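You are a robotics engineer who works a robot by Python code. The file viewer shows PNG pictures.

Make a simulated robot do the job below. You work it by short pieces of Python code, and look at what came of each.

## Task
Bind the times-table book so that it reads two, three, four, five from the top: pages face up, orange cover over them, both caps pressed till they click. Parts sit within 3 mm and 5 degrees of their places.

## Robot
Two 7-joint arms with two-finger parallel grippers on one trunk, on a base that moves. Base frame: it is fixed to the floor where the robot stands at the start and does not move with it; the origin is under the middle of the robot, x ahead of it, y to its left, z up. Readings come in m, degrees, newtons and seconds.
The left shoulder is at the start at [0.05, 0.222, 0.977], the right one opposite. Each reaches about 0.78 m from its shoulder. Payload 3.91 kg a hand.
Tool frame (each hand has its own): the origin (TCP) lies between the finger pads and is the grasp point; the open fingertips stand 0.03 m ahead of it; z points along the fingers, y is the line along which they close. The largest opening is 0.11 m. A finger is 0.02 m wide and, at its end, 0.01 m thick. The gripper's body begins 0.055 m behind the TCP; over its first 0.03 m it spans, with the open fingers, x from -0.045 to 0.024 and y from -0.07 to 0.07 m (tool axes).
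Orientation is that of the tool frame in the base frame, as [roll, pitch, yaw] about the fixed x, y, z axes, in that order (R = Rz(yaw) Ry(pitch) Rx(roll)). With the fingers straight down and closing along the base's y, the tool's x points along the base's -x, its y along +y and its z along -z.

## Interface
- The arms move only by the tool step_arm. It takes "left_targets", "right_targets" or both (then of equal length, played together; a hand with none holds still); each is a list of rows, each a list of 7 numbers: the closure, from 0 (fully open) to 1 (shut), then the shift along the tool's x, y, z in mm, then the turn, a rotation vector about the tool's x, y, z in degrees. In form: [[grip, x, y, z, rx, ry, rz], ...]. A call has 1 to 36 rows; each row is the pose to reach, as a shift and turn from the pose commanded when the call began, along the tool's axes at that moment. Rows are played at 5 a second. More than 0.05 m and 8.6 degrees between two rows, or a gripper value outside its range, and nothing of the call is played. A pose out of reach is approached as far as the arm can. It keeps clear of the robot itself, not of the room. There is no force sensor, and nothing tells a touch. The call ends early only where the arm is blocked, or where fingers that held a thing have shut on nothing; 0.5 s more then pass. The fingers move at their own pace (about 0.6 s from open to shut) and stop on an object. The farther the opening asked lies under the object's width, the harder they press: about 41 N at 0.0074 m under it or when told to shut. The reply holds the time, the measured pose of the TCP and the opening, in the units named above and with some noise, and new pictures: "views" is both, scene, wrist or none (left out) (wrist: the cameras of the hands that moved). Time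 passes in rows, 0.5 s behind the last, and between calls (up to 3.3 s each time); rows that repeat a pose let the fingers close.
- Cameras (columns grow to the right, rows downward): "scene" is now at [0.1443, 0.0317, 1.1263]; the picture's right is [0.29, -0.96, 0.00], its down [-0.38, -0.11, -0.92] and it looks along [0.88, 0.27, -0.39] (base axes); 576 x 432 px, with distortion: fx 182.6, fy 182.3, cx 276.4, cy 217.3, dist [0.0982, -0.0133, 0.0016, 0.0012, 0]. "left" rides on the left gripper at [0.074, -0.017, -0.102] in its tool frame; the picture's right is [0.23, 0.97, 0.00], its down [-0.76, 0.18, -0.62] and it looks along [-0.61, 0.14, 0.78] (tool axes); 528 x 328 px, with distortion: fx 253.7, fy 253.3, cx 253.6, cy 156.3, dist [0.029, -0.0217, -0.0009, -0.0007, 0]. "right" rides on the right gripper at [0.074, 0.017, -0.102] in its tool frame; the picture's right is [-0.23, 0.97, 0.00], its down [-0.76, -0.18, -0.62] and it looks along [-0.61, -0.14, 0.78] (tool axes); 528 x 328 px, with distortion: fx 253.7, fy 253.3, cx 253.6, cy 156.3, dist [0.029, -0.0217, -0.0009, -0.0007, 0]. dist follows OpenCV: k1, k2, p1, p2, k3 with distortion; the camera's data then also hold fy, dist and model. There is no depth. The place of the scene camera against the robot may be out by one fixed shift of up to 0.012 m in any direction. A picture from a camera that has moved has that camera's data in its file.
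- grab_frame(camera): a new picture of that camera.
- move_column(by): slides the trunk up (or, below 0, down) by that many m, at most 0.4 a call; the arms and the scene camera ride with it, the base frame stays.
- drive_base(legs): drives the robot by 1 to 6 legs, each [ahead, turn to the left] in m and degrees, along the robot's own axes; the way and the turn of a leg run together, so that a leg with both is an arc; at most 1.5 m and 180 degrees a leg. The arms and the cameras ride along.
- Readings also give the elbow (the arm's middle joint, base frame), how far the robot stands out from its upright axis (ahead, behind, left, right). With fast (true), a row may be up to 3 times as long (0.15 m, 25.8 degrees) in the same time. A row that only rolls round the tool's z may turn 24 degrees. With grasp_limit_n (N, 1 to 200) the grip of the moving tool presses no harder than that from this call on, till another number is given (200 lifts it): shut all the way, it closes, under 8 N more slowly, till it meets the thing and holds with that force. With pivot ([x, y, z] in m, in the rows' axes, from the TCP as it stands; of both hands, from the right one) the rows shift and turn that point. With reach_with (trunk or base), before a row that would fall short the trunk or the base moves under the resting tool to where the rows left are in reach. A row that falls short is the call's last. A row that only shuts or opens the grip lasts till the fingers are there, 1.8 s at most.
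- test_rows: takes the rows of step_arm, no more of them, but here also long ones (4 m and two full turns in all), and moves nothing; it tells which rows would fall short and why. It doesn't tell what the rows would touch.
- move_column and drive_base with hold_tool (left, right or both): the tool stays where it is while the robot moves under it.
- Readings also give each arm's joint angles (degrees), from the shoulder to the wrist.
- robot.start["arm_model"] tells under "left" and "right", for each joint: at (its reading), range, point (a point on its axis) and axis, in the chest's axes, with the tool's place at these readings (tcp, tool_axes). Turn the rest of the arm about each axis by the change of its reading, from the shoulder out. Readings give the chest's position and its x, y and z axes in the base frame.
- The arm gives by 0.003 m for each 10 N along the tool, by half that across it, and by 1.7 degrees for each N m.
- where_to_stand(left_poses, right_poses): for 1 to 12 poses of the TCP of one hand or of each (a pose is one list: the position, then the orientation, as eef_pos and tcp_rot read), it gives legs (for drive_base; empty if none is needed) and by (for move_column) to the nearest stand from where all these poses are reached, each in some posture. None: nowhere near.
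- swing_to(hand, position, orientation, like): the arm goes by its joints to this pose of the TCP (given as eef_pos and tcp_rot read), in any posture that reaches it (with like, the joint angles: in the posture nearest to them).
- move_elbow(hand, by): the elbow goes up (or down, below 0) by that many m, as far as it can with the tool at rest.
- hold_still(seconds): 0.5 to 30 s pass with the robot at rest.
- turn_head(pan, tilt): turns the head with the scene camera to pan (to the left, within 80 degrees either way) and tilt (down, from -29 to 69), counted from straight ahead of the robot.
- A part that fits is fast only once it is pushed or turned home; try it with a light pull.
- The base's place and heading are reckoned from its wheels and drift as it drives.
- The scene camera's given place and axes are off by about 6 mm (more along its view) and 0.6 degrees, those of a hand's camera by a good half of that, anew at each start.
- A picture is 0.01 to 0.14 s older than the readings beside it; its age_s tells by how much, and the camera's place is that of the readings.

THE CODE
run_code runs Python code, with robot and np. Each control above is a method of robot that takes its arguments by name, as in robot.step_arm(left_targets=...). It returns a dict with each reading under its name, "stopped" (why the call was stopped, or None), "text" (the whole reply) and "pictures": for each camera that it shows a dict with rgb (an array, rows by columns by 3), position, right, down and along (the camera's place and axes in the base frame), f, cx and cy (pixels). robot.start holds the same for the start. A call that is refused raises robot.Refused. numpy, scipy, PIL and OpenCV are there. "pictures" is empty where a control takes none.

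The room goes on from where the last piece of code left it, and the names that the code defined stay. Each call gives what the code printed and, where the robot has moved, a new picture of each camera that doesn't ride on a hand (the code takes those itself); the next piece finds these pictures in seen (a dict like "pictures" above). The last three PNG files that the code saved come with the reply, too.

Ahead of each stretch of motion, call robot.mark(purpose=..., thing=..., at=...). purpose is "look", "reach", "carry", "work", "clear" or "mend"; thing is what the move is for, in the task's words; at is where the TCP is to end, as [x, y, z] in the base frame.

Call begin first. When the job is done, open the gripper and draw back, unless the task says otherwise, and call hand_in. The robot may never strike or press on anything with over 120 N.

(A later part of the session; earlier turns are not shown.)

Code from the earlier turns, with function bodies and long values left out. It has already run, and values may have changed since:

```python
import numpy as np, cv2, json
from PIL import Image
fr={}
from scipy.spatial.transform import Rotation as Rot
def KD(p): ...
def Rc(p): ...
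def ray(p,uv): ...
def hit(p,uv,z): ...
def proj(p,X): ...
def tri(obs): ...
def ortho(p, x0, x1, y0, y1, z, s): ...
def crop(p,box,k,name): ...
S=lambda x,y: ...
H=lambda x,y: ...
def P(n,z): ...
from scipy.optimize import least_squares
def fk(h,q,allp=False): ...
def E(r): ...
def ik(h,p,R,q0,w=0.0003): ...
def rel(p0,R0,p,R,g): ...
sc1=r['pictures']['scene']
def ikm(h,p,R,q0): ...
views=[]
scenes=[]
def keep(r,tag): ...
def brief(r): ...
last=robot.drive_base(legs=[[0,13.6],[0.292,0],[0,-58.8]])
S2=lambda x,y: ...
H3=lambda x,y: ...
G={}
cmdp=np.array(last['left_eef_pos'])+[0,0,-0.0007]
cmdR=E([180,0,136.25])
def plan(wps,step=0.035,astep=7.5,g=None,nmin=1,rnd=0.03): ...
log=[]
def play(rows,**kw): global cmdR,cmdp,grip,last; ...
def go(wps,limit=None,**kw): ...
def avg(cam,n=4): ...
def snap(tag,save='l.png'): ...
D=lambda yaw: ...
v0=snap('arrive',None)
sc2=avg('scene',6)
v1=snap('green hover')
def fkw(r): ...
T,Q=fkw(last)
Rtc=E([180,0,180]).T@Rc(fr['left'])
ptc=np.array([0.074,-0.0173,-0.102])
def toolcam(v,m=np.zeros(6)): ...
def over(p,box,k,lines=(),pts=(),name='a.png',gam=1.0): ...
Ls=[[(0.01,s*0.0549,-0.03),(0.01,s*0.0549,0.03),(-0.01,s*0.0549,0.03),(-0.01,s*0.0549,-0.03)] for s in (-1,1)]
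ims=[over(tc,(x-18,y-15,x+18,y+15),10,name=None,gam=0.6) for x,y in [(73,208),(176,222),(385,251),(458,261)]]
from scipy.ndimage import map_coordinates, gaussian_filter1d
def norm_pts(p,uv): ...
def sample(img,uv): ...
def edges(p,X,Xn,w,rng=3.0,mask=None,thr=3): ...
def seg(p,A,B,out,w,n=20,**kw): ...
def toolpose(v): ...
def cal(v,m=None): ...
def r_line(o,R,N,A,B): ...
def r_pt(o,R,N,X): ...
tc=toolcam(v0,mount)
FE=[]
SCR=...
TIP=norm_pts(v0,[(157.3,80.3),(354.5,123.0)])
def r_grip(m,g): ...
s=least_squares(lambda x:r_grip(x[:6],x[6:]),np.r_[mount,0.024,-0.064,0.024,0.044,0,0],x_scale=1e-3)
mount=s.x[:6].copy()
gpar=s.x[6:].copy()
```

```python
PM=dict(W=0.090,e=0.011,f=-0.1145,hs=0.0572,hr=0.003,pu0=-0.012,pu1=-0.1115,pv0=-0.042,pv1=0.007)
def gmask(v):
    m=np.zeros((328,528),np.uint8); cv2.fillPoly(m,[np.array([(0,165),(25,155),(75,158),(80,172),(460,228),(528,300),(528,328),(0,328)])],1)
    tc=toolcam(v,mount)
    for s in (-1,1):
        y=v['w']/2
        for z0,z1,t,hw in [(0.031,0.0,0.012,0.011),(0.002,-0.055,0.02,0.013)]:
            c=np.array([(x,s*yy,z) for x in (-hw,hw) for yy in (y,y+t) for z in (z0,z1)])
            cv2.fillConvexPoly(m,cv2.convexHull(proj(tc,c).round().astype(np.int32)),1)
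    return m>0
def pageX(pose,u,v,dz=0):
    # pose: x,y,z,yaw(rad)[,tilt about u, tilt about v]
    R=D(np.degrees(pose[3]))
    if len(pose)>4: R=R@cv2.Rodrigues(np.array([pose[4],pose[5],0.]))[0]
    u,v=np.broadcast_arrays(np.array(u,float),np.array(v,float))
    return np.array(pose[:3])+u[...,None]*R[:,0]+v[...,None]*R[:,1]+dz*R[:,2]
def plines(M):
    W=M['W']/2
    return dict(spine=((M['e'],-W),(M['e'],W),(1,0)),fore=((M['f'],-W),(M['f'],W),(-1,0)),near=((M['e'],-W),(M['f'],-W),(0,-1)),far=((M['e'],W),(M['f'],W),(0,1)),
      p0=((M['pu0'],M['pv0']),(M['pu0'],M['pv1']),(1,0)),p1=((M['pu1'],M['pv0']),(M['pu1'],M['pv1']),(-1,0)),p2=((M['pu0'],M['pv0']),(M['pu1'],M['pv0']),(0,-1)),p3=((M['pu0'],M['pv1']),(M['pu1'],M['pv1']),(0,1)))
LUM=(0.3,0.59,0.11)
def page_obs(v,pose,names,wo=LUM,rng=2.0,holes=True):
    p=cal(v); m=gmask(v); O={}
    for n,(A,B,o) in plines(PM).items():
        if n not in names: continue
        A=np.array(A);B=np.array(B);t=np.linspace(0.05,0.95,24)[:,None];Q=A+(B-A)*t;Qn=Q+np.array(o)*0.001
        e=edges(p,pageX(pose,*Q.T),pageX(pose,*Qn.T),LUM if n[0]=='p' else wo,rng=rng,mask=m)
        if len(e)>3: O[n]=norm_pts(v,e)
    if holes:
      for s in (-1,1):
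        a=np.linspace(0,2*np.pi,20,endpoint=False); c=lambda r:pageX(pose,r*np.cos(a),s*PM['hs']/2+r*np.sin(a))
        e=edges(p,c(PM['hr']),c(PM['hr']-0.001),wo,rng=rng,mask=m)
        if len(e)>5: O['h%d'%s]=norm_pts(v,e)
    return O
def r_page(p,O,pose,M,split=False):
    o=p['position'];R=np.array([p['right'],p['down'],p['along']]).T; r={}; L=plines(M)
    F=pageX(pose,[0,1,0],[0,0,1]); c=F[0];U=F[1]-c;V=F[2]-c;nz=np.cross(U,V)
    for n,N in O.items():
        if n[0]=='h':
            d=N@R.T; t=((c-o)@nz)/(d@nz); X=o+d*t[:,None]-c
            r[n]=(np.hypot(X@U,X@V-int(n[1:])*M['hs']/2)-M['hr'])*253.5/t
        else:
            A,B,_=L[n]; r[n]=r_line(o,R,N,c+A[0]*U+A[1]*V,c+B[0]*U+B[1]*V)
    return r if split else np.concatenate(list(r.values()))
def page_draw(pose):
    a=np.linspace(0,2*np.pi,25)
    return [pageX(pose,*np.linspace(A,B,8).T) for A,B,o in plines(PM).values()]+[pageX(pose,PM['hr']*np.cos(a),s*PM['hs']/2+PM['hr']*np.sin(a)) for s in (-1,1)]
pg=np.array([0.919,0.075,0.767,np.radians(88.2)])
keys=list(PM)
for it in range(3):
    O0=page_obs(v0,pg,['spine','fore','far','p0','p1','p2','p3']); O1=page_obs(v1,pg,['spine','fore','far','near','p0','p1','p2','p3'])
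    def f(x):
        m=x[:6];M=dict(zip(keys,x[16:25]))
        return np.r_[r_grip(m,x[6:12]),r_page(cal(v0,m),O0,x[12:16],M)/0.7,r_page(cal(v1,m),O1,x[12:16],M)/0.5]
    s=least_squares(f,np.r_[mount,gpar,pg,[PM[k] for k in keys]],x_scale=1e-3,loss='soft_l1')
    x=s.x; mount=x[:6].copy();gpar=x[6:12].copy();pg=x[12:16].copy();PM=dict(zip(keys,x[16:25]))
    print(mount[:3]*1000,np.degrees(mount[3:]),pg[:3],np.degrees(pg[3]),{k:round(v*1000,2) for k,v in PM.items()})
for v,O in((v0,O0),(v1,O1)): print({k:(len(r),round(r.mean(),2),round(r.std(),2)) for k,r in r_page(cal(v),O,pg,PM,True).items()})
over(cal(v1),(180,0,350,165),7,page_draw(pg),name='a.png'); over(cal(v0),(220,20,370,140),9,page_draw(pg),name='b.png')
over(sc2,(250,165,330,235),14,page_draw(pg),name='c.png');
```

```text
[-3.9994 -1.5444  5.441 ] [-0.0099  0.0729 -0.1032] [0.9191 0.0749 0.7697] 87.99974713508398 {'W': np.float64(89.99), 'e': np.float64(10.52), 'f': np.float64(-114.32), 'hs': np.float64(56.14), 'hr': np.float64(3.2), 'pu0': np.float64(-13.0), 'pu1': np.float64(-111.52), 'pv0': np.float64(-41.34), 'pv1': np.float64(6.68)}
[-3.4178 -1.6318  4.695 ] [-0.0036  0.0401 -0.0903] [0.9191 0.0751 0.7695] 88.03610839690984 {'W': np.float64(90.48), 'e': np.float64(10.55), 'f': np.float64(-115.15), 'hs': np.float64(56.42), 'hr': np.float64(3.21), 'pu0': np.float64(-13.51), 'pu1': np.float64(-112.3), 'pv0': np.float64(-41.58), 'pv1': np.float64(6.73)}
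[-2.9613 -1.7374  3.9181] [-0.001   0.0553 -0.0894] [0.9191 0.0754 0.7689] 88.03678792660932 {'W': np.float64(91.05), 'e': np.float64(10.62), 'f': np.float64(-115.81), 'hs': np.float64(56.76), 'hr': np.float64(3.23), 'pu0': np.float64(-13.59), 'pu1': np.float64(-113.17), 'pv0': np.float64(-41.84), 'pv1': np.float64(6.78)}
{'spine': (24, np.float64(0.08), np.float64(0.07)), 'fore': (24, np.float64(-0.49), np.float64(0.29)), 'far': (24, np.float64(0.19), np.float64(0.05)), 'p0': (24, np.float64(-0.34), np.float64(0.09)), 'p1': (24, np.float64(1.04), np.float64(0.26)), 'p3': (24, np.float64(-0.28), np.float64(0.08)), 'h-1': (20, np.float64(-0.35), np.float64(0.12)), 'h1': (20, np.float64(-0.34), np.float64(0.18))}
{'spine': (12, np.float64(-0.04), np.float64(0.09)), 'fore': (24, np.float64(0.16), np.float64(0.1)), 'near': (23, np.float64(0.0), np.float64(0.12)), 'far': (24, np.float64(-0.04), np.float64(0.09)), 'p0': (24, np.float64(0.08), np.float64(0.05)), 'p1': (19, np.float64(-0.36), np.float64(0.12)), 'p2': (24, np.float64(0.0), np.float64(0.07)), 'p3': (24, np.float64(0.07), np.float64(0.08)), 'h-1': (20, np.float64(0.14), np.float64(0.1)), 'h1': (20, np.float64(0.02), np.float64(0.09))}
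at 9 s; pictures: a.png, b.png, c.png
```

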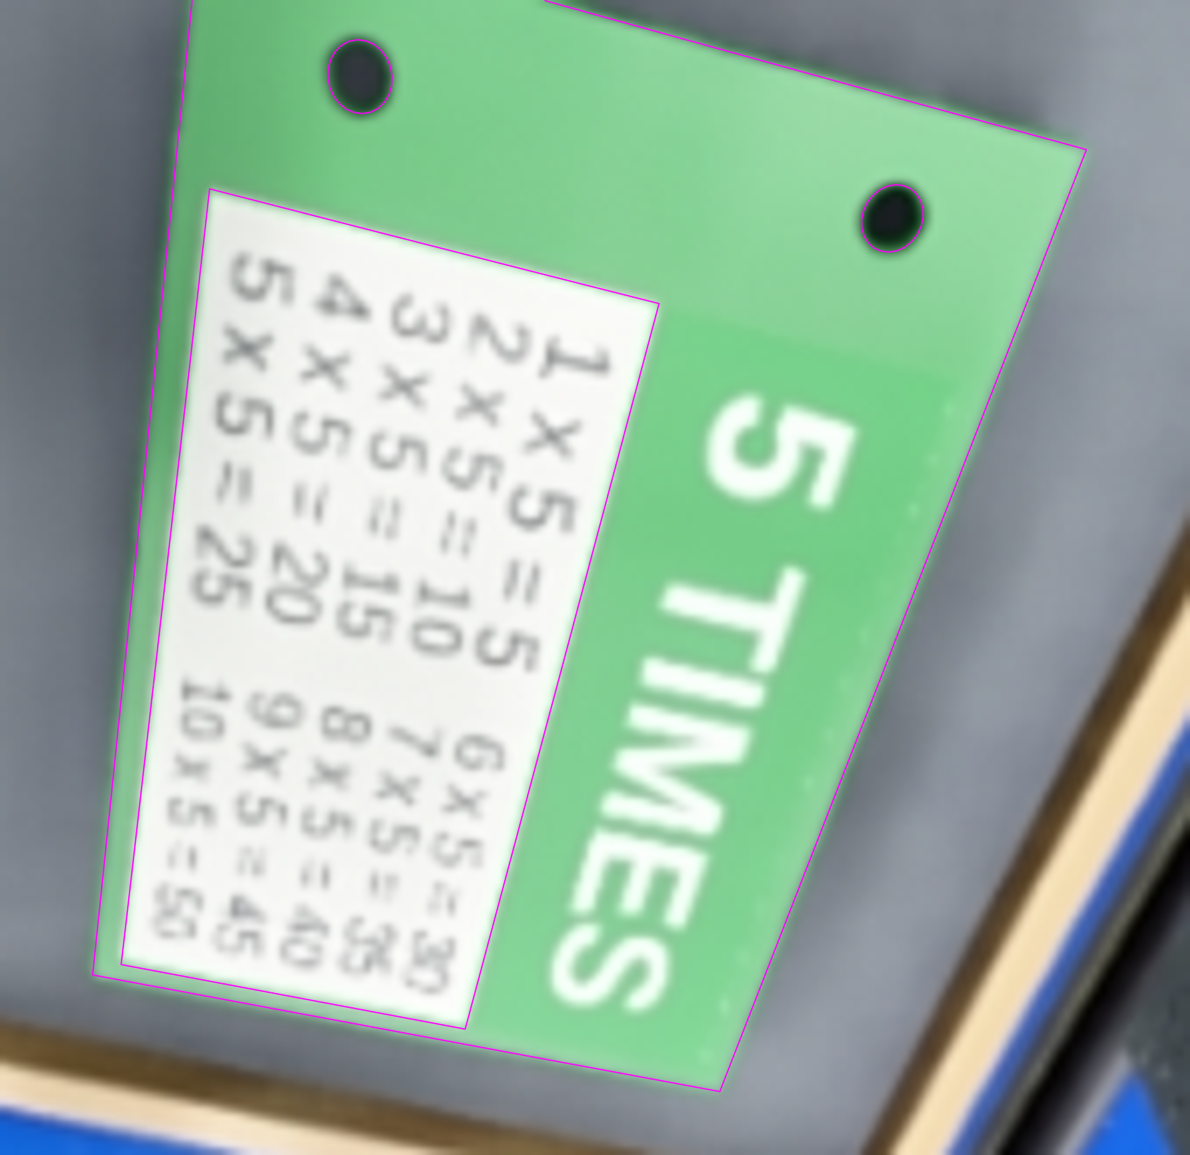

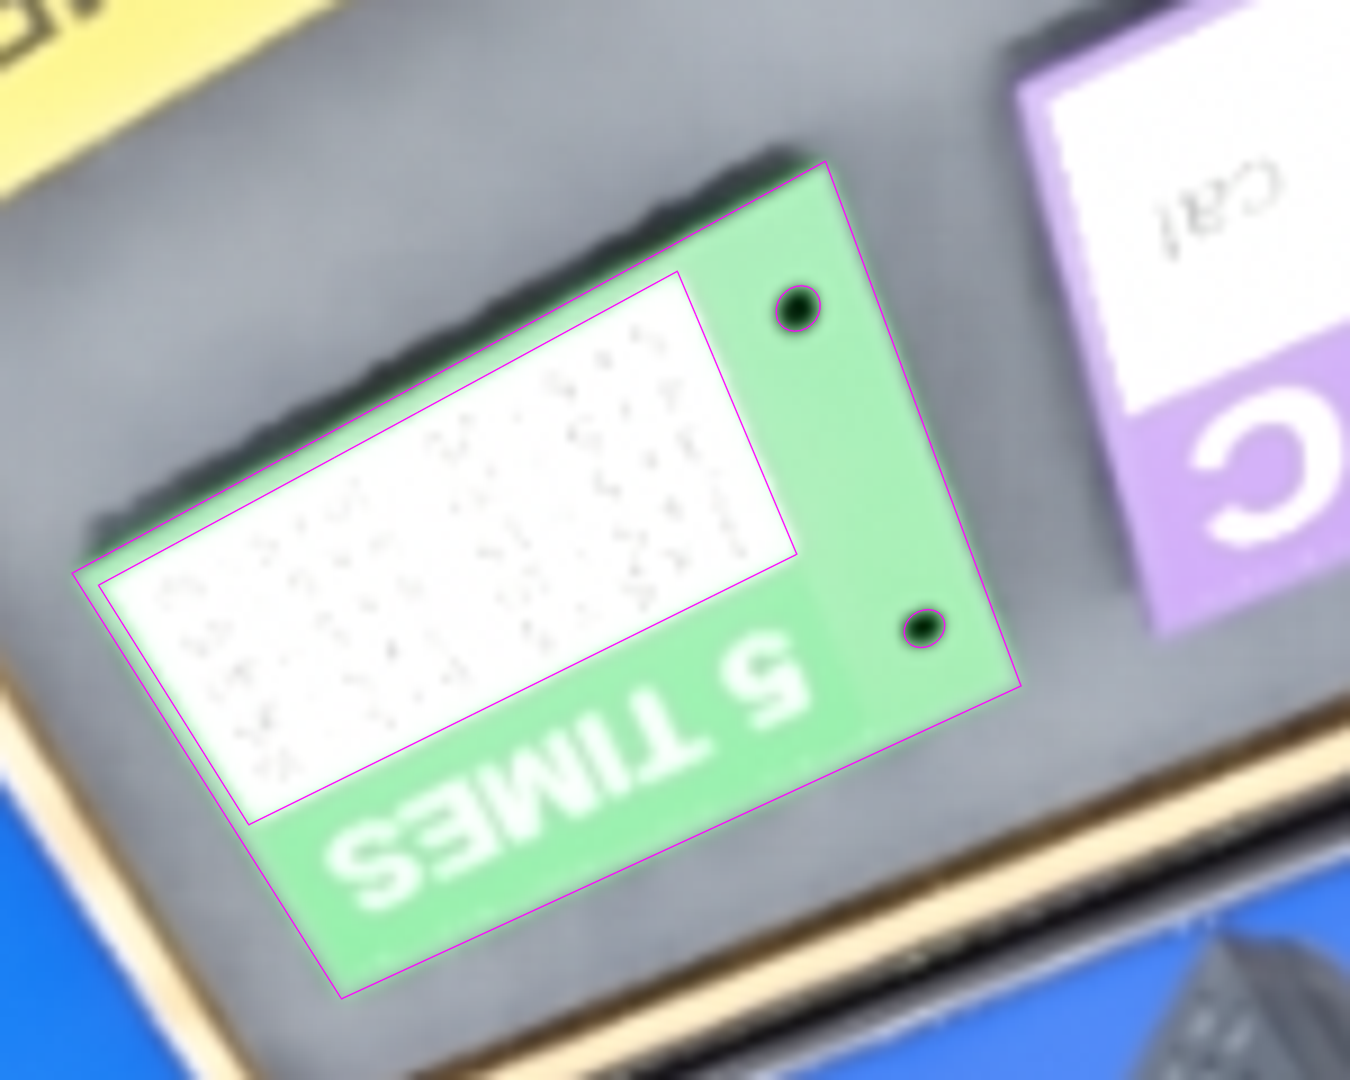

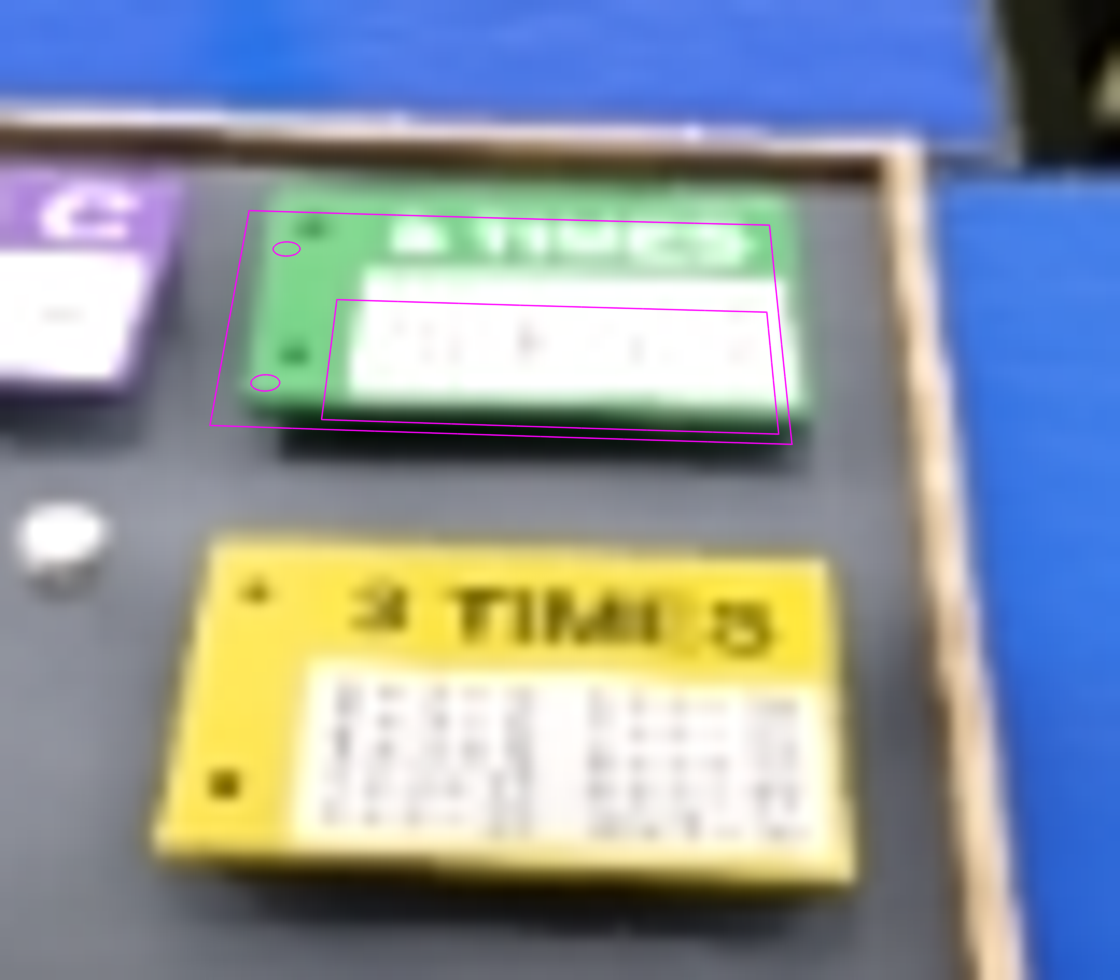

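```python
sc3=avg('scene',10); scenes.append(sc3)
over(sc3,(145,180,265,240),13,name='a.png',gam=0.8)
over(sc1,(330,140,435,190),14,name='b.png',gam=0.8)
over(fr['left'],(115,145,245,210),12,name='c.png',gam=1);
```

```text
at 9 s; pictures: a.png, b.png, c.png
```

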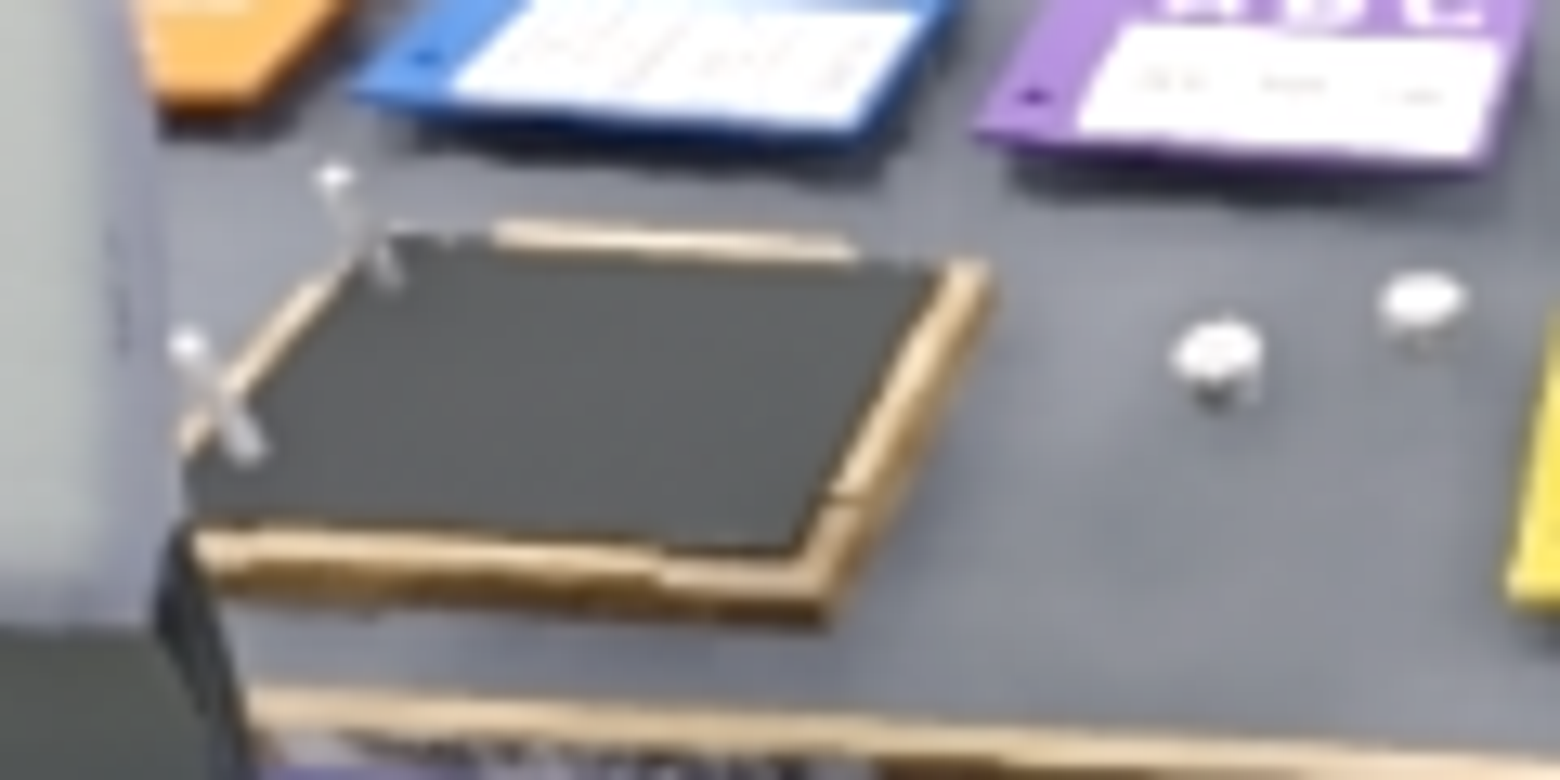

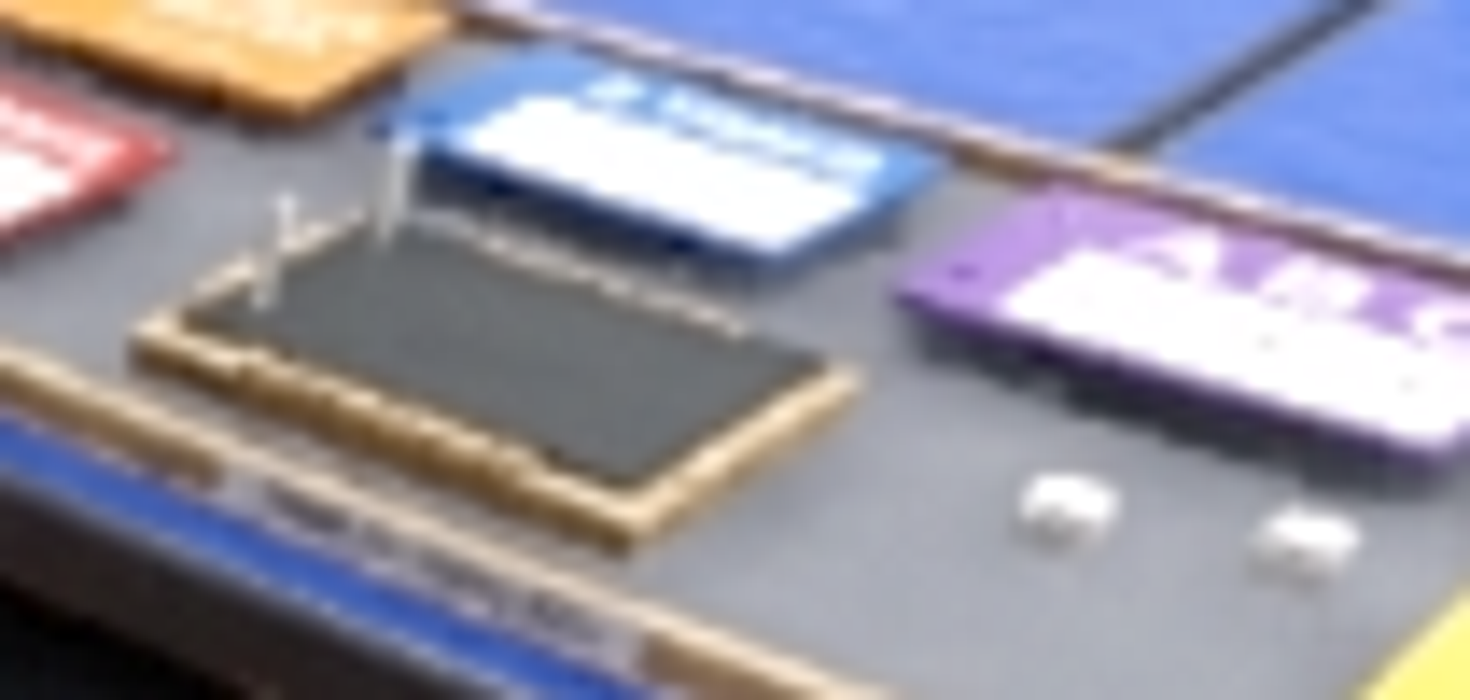

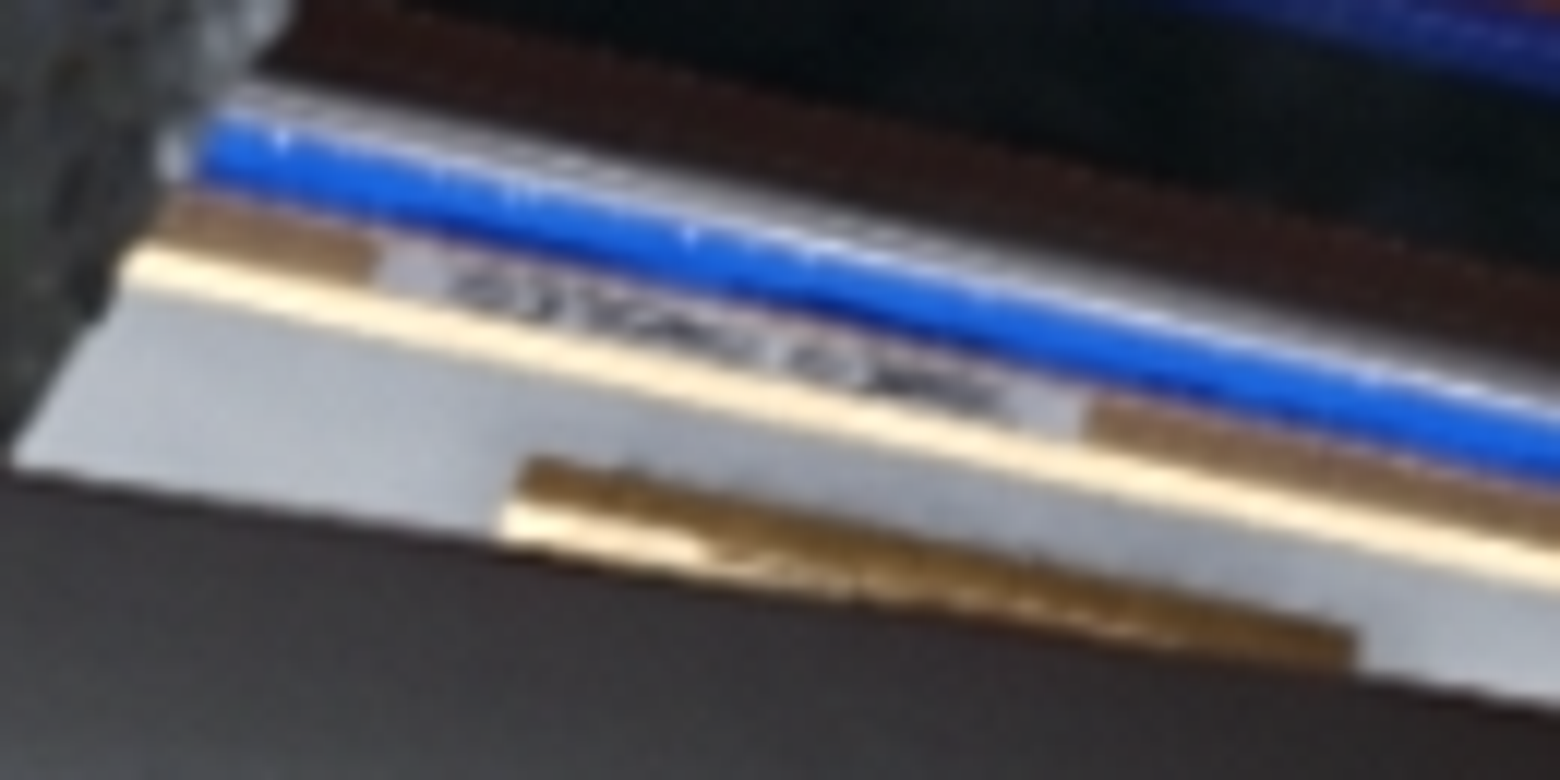

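```python
def to(pos,R):
    v=views[-1]; T,Q=toolpose(v)
    C=v['cmdR']@Q.T
    return (v['cmdp']+(np.array(pos)-T), C@R)
def show(v):
    T,Q=toolpose(v); print(' true',T,Rot.from_matrix(Q).as_euler('xyz',degrees=True).round(2),'true-cmd',((T-v['cmdp'])*1000).round(1),Rot.from_matrix(Q@v['cmdR'].T).as_rotvec(degrees=True).round(2))
tgt=pageX(pg,-0.042,0); tgt[2]=0.7945
robot.mark(purpose="reach",thing="five-times page",at=tgt.tolist())
go([to(tgt,D(88.0))],step=0.025)
v2=snap('green down'); show(v2); print(tgt)
```

```text
t 10.3 stop None pos [0.9148, 0.0306, 0.7928] rot [-179.8, 0.2, 88.1] w 0.1098 
 q [-53.5, 126.2, 34.0, 82.1, 115.7, -69.7, -34.8] elbow [0.7533, 0.2502, 1.0723] chest [0.2867, 0.0653, 0.9775]
 cmd [0.9153 0.0301 0.7941] [-179.84    0.35   88.35] meas-cmd mm [-0.5  0.5 -1.3]
view 2 green down cam in tool (reading) [  72.4  -16.6 -102. ] (cmd) [  72.7  -16.7 -100.9]
 true [0.9157 0.029  0.7929] [-179.83    0.24   88.24] true-cmd [ 0.4 -1.1 -1.2] [ 0.11  0.01 -0.11]
[0.9177 0.0335 0.7945]
at 10 s; pictures: scene, l.png
```

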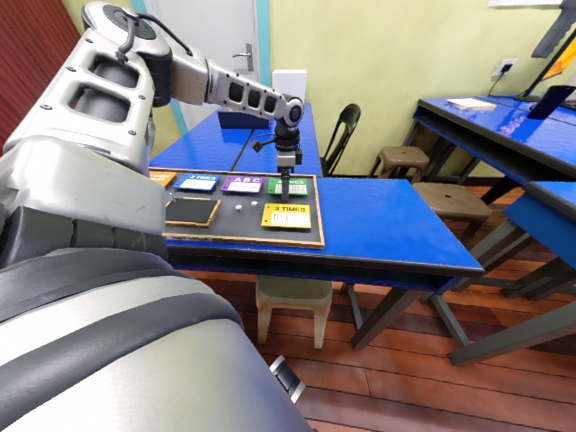

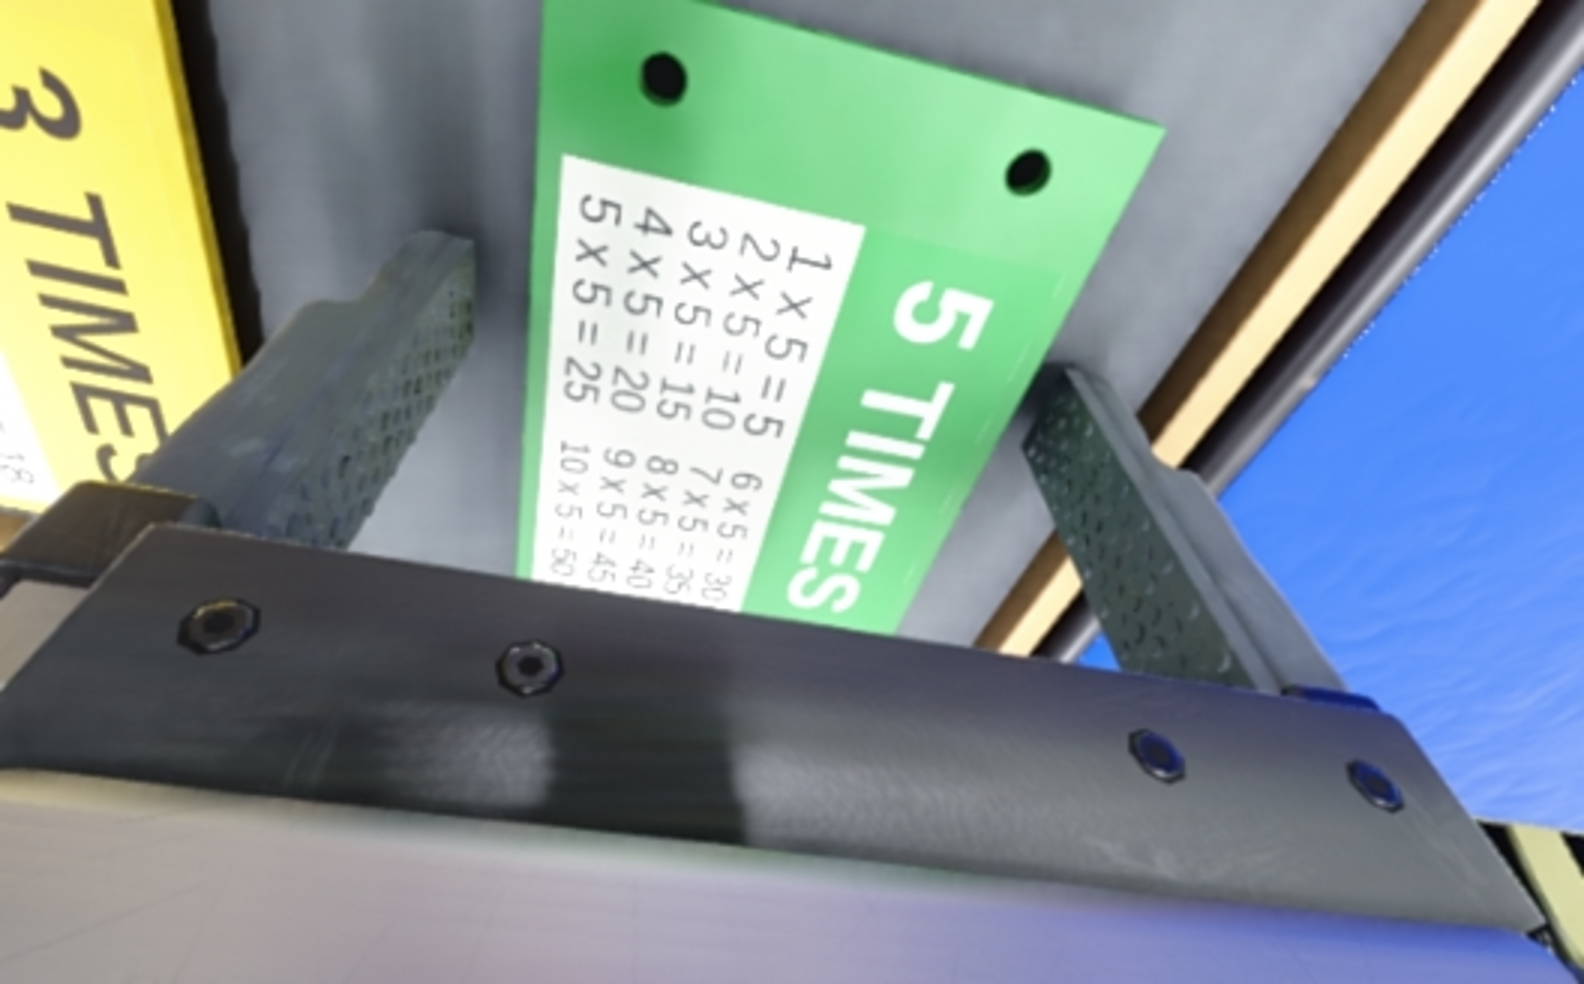

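```python
def fitpage(v,pose,names=('spine','near','far','fore','p0','p1','p2','p3'),wo=LUM,free=None,rngs=(8,3,2),holes=True):
    pose=np.array(pose,float); free=list(range(len(pose))) if free is None else free; p=cal(v)
    for rg in rngs:
        O=page_obs(v,pose,[n for n in names if rg<=2 or n in ('spine','far','p0','p3')],wo,rg,holes and rg<=3)
        def f(x):
            q=pose.copy();q[free]=x; return r_page(p,O,q,PM)/0.3
        pose[free]=least_squares(f,pose[free],x_scale=1e-3,loss='soft_l1').x
    print('  ',{k:(len(r),round(float(r.mean()),2),round(float(r.std()),2)) for k,r in r_page(p,O,pose,PM,True).items()})
    print('  pose',pose[:3],np.degrees(pose[3:]).round(2),'in tool mm',(p['Rt'].T@(pose[:3]-p['Tt'])*1000).round(2))
    return pose,O
for v in (v1,v2):
    fitpage(v,pg); q,O=fitpage(v,np.r_[pg,0,0])
O2=O
T,Q=fkw(last); print('fk',T,Rot.from_matrix(Q).as_euler('xyz',degrees=True))
a=over(v2,(206,11,236,41),22,name=None,gam=0.6); b=over(v2,(327,42,357,72),22,name=None,gam=0.6); Image.fromarray(np.hstack([a,b])).save('a.png')
```

```text
{'spine': (12, -0.05, 0.09), 'fore': (24, 0.14, 0.1), 'near': (23, -0.02, 0.12), 'far': (24, -0.03, 0.08), 'p0': (24, 0.07, 0.05), 'p1': (15, -0.36, 0.13), 'p2': (24, -0.01, 0.07), 'p3': (24, 0.07, 0.08), 'h-1': (20, 0.14, 0.1), 'h1': (20, 0.02, 0.09)}
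  pose [0.9191 0.0754 0.769 ] [88.02] in tool mm [ 36.5    1.21 106.64]
   {'spine': (12, -0.07, 0.09), 'fore': (24, 0.09, 0.11), 'near': (23, -0.03, 0.12), 'far': (24, 0.03, 0.09), 'p0': (24, 0.07, 0.06), 'p1': (22, 0.45, 1.2), 'p2': (24, -0.02, 0.09), 'p3': (24, 0.07, 0.09), 'h-1': (20, 0.14, 0.1), 'h1': (20, 0.02, 0.1)}
  pose [0.9191 0.0754 0.769 ] [88.04 -0.22 -0.01] in tool mm [ 36.5    1.17 106.59]
   {'spine': (17, -0.12, 0.1), 'near': (22, -0.09, 0.19), 'far': (22, 0.09, 0.23), 'p0': (24, 0.16, 0.15), 'p2': (22, 0.03, 0.14), 'p3': (22, 0.08, 0.1), 'h-1': (20, 0.35, 0.26), 'h1': (20, 0.33, 0.15)}
  pose [0.9182 0.0725 0.7695] [88.1] in tool mm [43.71  1.24 23.12]
   {'spine': (17, -0.07, 0.11), 'near': (22, -0.1, 0.15), 'far': (22, -0.03, 0.18), 'p0': (24, 0.09, 0.12), 'p2': (22, 0.06, 0.18), 'p3': (22, 0.11, 0.1), 'h-1': (20, 0.33, 0.26), 'h1': (20, 0.34, 0.13)}
  pose [0.9182 0.0726 0.7698] [88.1   0.27  0.31] in tool mm [43.76  1.28 22.88]
fk [0.9155 0.0306 0.7926] [-179.823     0.203    88.2571]
at 10 s; pictures: a.png
```

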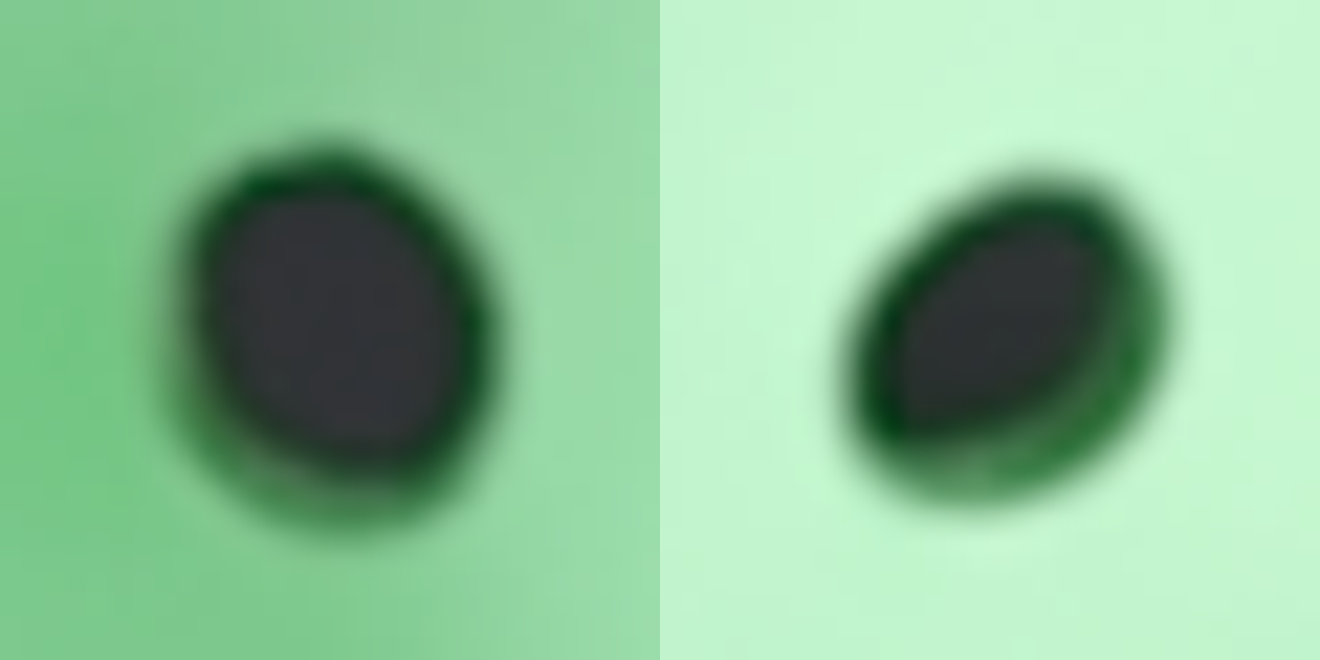

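```python
v1['fk']=fkw(log[0][2]); v2['fk']=fkw(log[1][2])
v0['fk']=fkw({'left_joint angles':[-20.8,133.4,32.7,87.4,129.9,-95.6,19.8],'chest axes':[[0.723,-0.6909,0.0001],[0.6909,0.723,-0.0002],[0.0001,0.0002,1.0]],'chest position':[0.2868,0.0655,0.9774]})
def snap(tag,save='l.png',n=4):
    p=keep({'pictures':{'left':avg('left',n)}},tag); p['cmdp']=cmdp.copy(); p['cmdR']=cmdR.copy(); p['fk']=fkw(last); p['q']=np.array(last['left_joint angles'])
    if save: Image.fromarray(p['rgb']).resize((1584,984),Image.BICUBIC).save(save)
    T,Q=p['fk']; Rk=Rc(p)@Rtc.T
    print('view',len(views)-1,tag,'fk-cmd',((T-cmdp)*1000).round(1),Rot.from_matrix(Q@cmdR.T).as_rotvec(degrees=True).round(2),'cam-cmd',((p['position']-Rk@ptc-cmdp)*1000).round(1),Rot.from_matrix(Rk@cmdR.T).as_rotvec(degrees=True).round(2))
    return p
play([[0.05,0,1.2,-1.6,0,0,0],[1,0,1.2,-1.6,0,0,0]],grasp_limit_n=15)
v3=snap('green gripped')
fitpage(v3,pg); q,O=fitpage(v3,np.r_[pg,0,0])
```

```text
t 12.4 stop None pos [0.9173, 0.0299, 0.7948] rot [-179.8, 0.2, 88.2] w 0.0894 
 q [-53.3, 126.3, 34.2, 81.7, 115.9, -70.2, -35.1] elbow [0.7556, 0.2515, 1.0745] chest [0.2867, 0.0653, 0.9774]
 cmd [0.9165 0.0301 0.7957] [-179.84    0.35   88.35] meas-cmd mm [ 0.8 -0.2 -0.9]
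view 3 green gripped fk-cmd [0.1 0.2 0.2] [ 0.11  0.02 -0.14] cam-cmd [ 1.9  1.7 -0.3] [ 0.23  0.1  -0.04]
   {'spine': (17, -0.13, 0.11), 'near': (16, -0.09, 0.17), 'far': (16, 0.21, 0.26), 'p0': (24, 0.19, 0.11), 'p2': (17, -0.07, 0.15), 'p3': (22, 0.15, 0.09), 'h-1': (20, 0.42, 0.19), 'h1': (20, 0.3, 0.28)}
  pose [0.9201 0.0751 0.77  ] [88.18] in tool mm [43.32  0.49 25.29]
   {'spine': (17, -0.08, 0.12), 'near': (15, -0.11, 0.12), 'far': (16, -0.03, 0.18), 'p0': (24, 0.11, 0.08), 'p2': (17, -0.02, 0.2), 'p3': (22, 0.13, 0.06), 'h-1': (20, 0.39, 0.19), 'h1': (20, 0.31, 0.16)}
  pose [0.9201 0.0751 0.7704] [88.16  0.43  0.55] in tool mm [43.4   0.55 24.91]
at 12 s; pictures: scene, l.png
```

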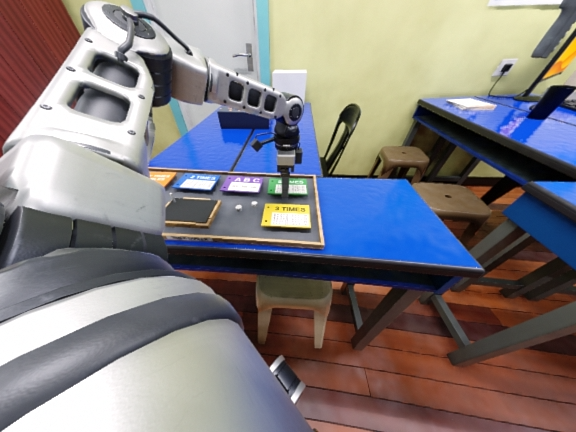

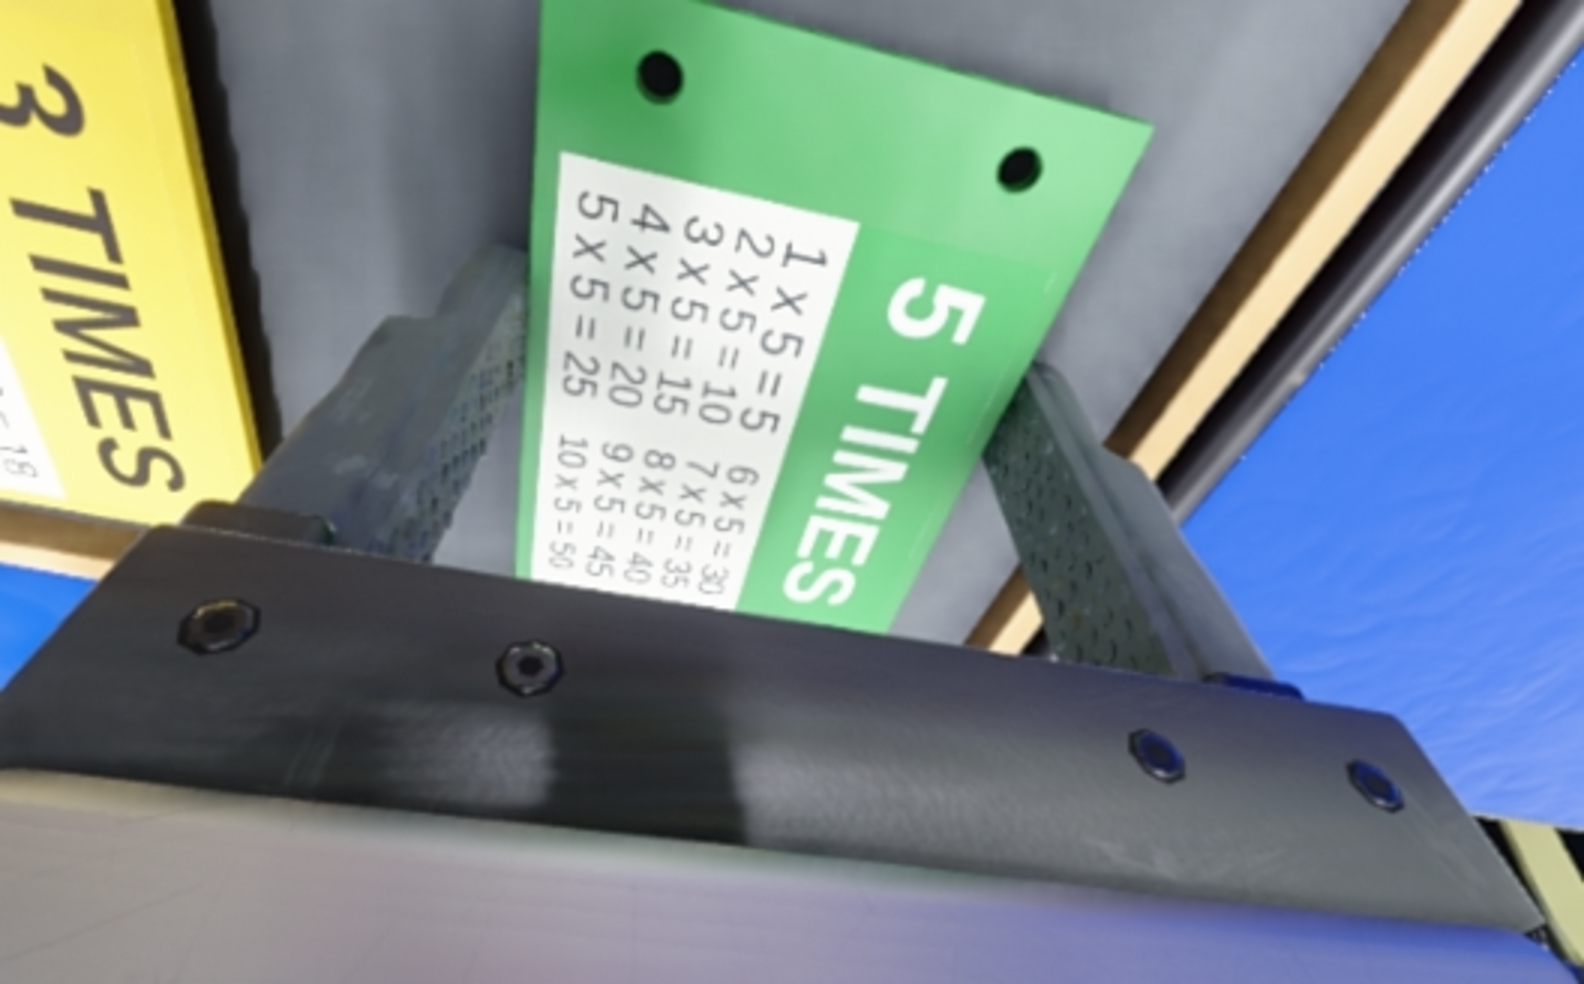

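```python
def orth(Q): U,_,Vt=np.linalg.svd(Q); return U@Vt
def toolpose(v): return v['fk'][0],orth(v['fk'][1])
SG=dict(spine=1,fore=-1,near=-1,far=1,p0=1,p1=-1,p2=-1,p3=1)
def r_pageb(p,O,pose,M,b):
    r=r_page(p,O,pose,M,True)
    return np.concatenate([(x-b[2]) if k[0]=='h' else x-SG[k]*b[int(k[0]=='p')] for k,x in r.items()])
O3=O
for Ox in (O0,O1): Ox.pop('p1',None)
VS=[(v0,O0),(v1,O1),(v2,O2)]
def f(x):
    m=x[:6];M=dict(zip(keys,x[16:25])); r=[r_grip(m,x[6:12]),[(M['W']-0.090)/0.0002,(M['pu1']+0.1115)/0.001]]
    for i,(v,O) in enumerate(VS):
        y=x[25+9*i:34+9*i]; v['d']=y[:6]
        r+=[r_pageb(cal(v,m),O,x[12:16],M,y[6:]*1000)/0.6,y[:3]/0.0005,y[3:6]/0.0012,y[6:]*1000/(0.4 if i<2 else 0.1)]
    return np.concatenate(r)
s=least_squares(f,np.r_[mount,gpar,pg,[PM[k] for k in keys],np.zeros(27)],x_scale=1e-3,method='lm')
x=s.x; f(x); mount=x[:6].copy();gpar=x[6:12].copy();pg=x[12:16].copy();PM=dict(zip(keys,map(float,x[16:25])))
print(s.cost,mount[:3]*1000,np.degrees(mount[3:]),gpar*1000,pg[:3],np.degrees(pg[3]),{k:round(v*1000,2) for k,v in PM.items()}); print(x[25:].reshape(3,9)*1000)
q,O=fitpage(v3,np.r_[pg,0,0])
zp=pg[2]
# other pages seen from the first hand picture
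c0=cal(v0)
corr=[(pageX(pg,0,PM['hs']/2),S2(911,206)),(pageX(pg,0,-PM['hs']/2),S2(906,251)),(pageX(pg,PM['f'],-0.045),S2(1090,273)),(pageX(pg,PM['f'],0.045),S2(1079,197)),
 (hit(c0,H3(1306,129),zp),S2(698,191)),(hit(c0,H3(622,148),zp),S2(1095,323)),(hit(c0,H3(999,89),zp),S2(846,261)),(hit(c0,H3(1404,121),zp),S2(650,178))]
def scal(p,d):
    q=dict(p); q['position']=p['position']+d[:3]; q['right'],q['down'],q['along']=(cv2.Rodrigues(d[3:])[0]@Rc(p)).T; return q
s=least_squares(lambda d:np.r_[((proj(scal(sc2,d),[c[0] for c in corr])-[c[1] for c in corr])/0.3).ravel(),d[:3]/0.008,d[3:]/0.01],np.zeros(6),x_scale=1e-3); sd=s.x; print(sd,s.fun.round(1))
sc=scal(sc3,sd); S3=lambda x,y:(145+x/13-.5,180+y/13-.5)
for z in (0.762,0.766):
    print(z,[hit(sc,S3(*u),z)[:2] for u in [(250,455),(393,283),(795,546),(940,268),(392,232)]])
for z in (0.79,0.795,0.80): print(z,[hit(sc,S3(*u),z)[:2] for u in [(185,342),(333,177)]])
```

```text
22.075683357239445 [-3.2772 -1.5296  4.9804] [ 0.0158 -0.0398 -0.0587] [ 23.5451 -63.4092  24.6538  44.9555   0.4214  -0.0771] [0.918  0.0741 0.7697] 88.09367015828651 {'W': 89.93, 'e': 10.53, 'f': -114.49, 'hs': 56.06, 'hr': 3.33, 'pu0': -13.49, 'pu1': -111.5, 'pv0': -41.35, 'pv1': 6.65}
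[[-0.0538 -0.2541  0.1158 -0.3232  0.1153 -0.159   0.0102 -0.3642 -0.4074]
 [-0.0169  0.1731 -0.0379  0.2283  0.018   0.0299  0.0254  0.0237 -0.1125]
 [ 0.0706  0.081  -0.0779 -0.3602 -0.3267 -0.0005  0.0359 -0.0011  0.0118]]
   {'spine': (17, 0.03, 0.11), 'near': (16, -0.02, 0.12), 'far': (16, -0.01, 0.17), 'p0': (24, 0.02, 0.08), 'p2': (22, -0.02, 0.17), 'p3': (23, 0.05, 0.06), 'h-1': (20, 0.08, 0.19), 'h1': (20, 0.01, 0.17)}
  pose [0.9184 0.0733 0.7711] [88.03  0.29  0.3 ] in tool mm [43.19  0.49 24.54]
[-0.0118  0.0084 -0.0007 -0.0016 -0.0011 -0.0062] [ 0.4 -0.5 -0.3  0.2 -0.3 -0.8  0.7 -0.3  0.2  0.4  0.1  0.9 -1.1  0.3  0.4 -0.3 -1.5  1.  -0.1 -0.2 -0.1 -0.6]
0.762 [array([0.7742, 0.3544]), array([0.8329, 0.3511]), array([0.7486, 0.2379]), array([0.842 , 0.2334]), array([0.8522, 0.3594])]
0.766 [array([0.7696, 0.3507]), array([0.8277, 0.3475]), array([0.7443, 0.2356]), array([0.8366, 0.2312]), array([0.8467, 0.3556])]
0.79 [array([0.7759, 0.3561]), array([0.8334, 0.3534])]
0.795 [array([0.7697, 0.351 ]), array([0.8263, 0.3483])]
0.8 [array([0.7635, 0.3459]), array([0.8191, 0.3433])]
at 12 s; pictures: none, as the robot has not moved
```

```python
robot.mark(purpose="carry",thing="five-times page",at=[0.794,0.305,0.798])
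off=Rot.from_rotvec([0.11,0.02,-0.12],degrees=True).as_matrix().T
go([(cmdp+[0,0,0.052],cmdR),([0.888,0.322,0.847],off@D(87))],rnd=0.03)
v4=snap('green beside posts')
```

```text
t 15.3 stop None pos [0.8887, 0.3253, 0.8464] rot [180.0, 0.2, 87.1] w 0.0894 
 q [-41.0, 72.5, 67.8, 91.5, 76.3, -115.1, -65.4] elbow [0.6447, 0.4284, 0.9197] chest [0.2867, 0.0653, 0.9775]
 cmd [0.888 0.322 0.847] [179.97   0.11  87.12] meas-cmd mm [ 0.7  3.3 -0.6]
view 4 green beside posts fk-cmd [ 0.5  2.9 -0.8] [ 0.03  0.05 -0.03] cam-cmd [ 2.2  3.9 -0.8] [ 0.12 -0.01  0.06]
at 15 s; pictures: scene, l.png
```

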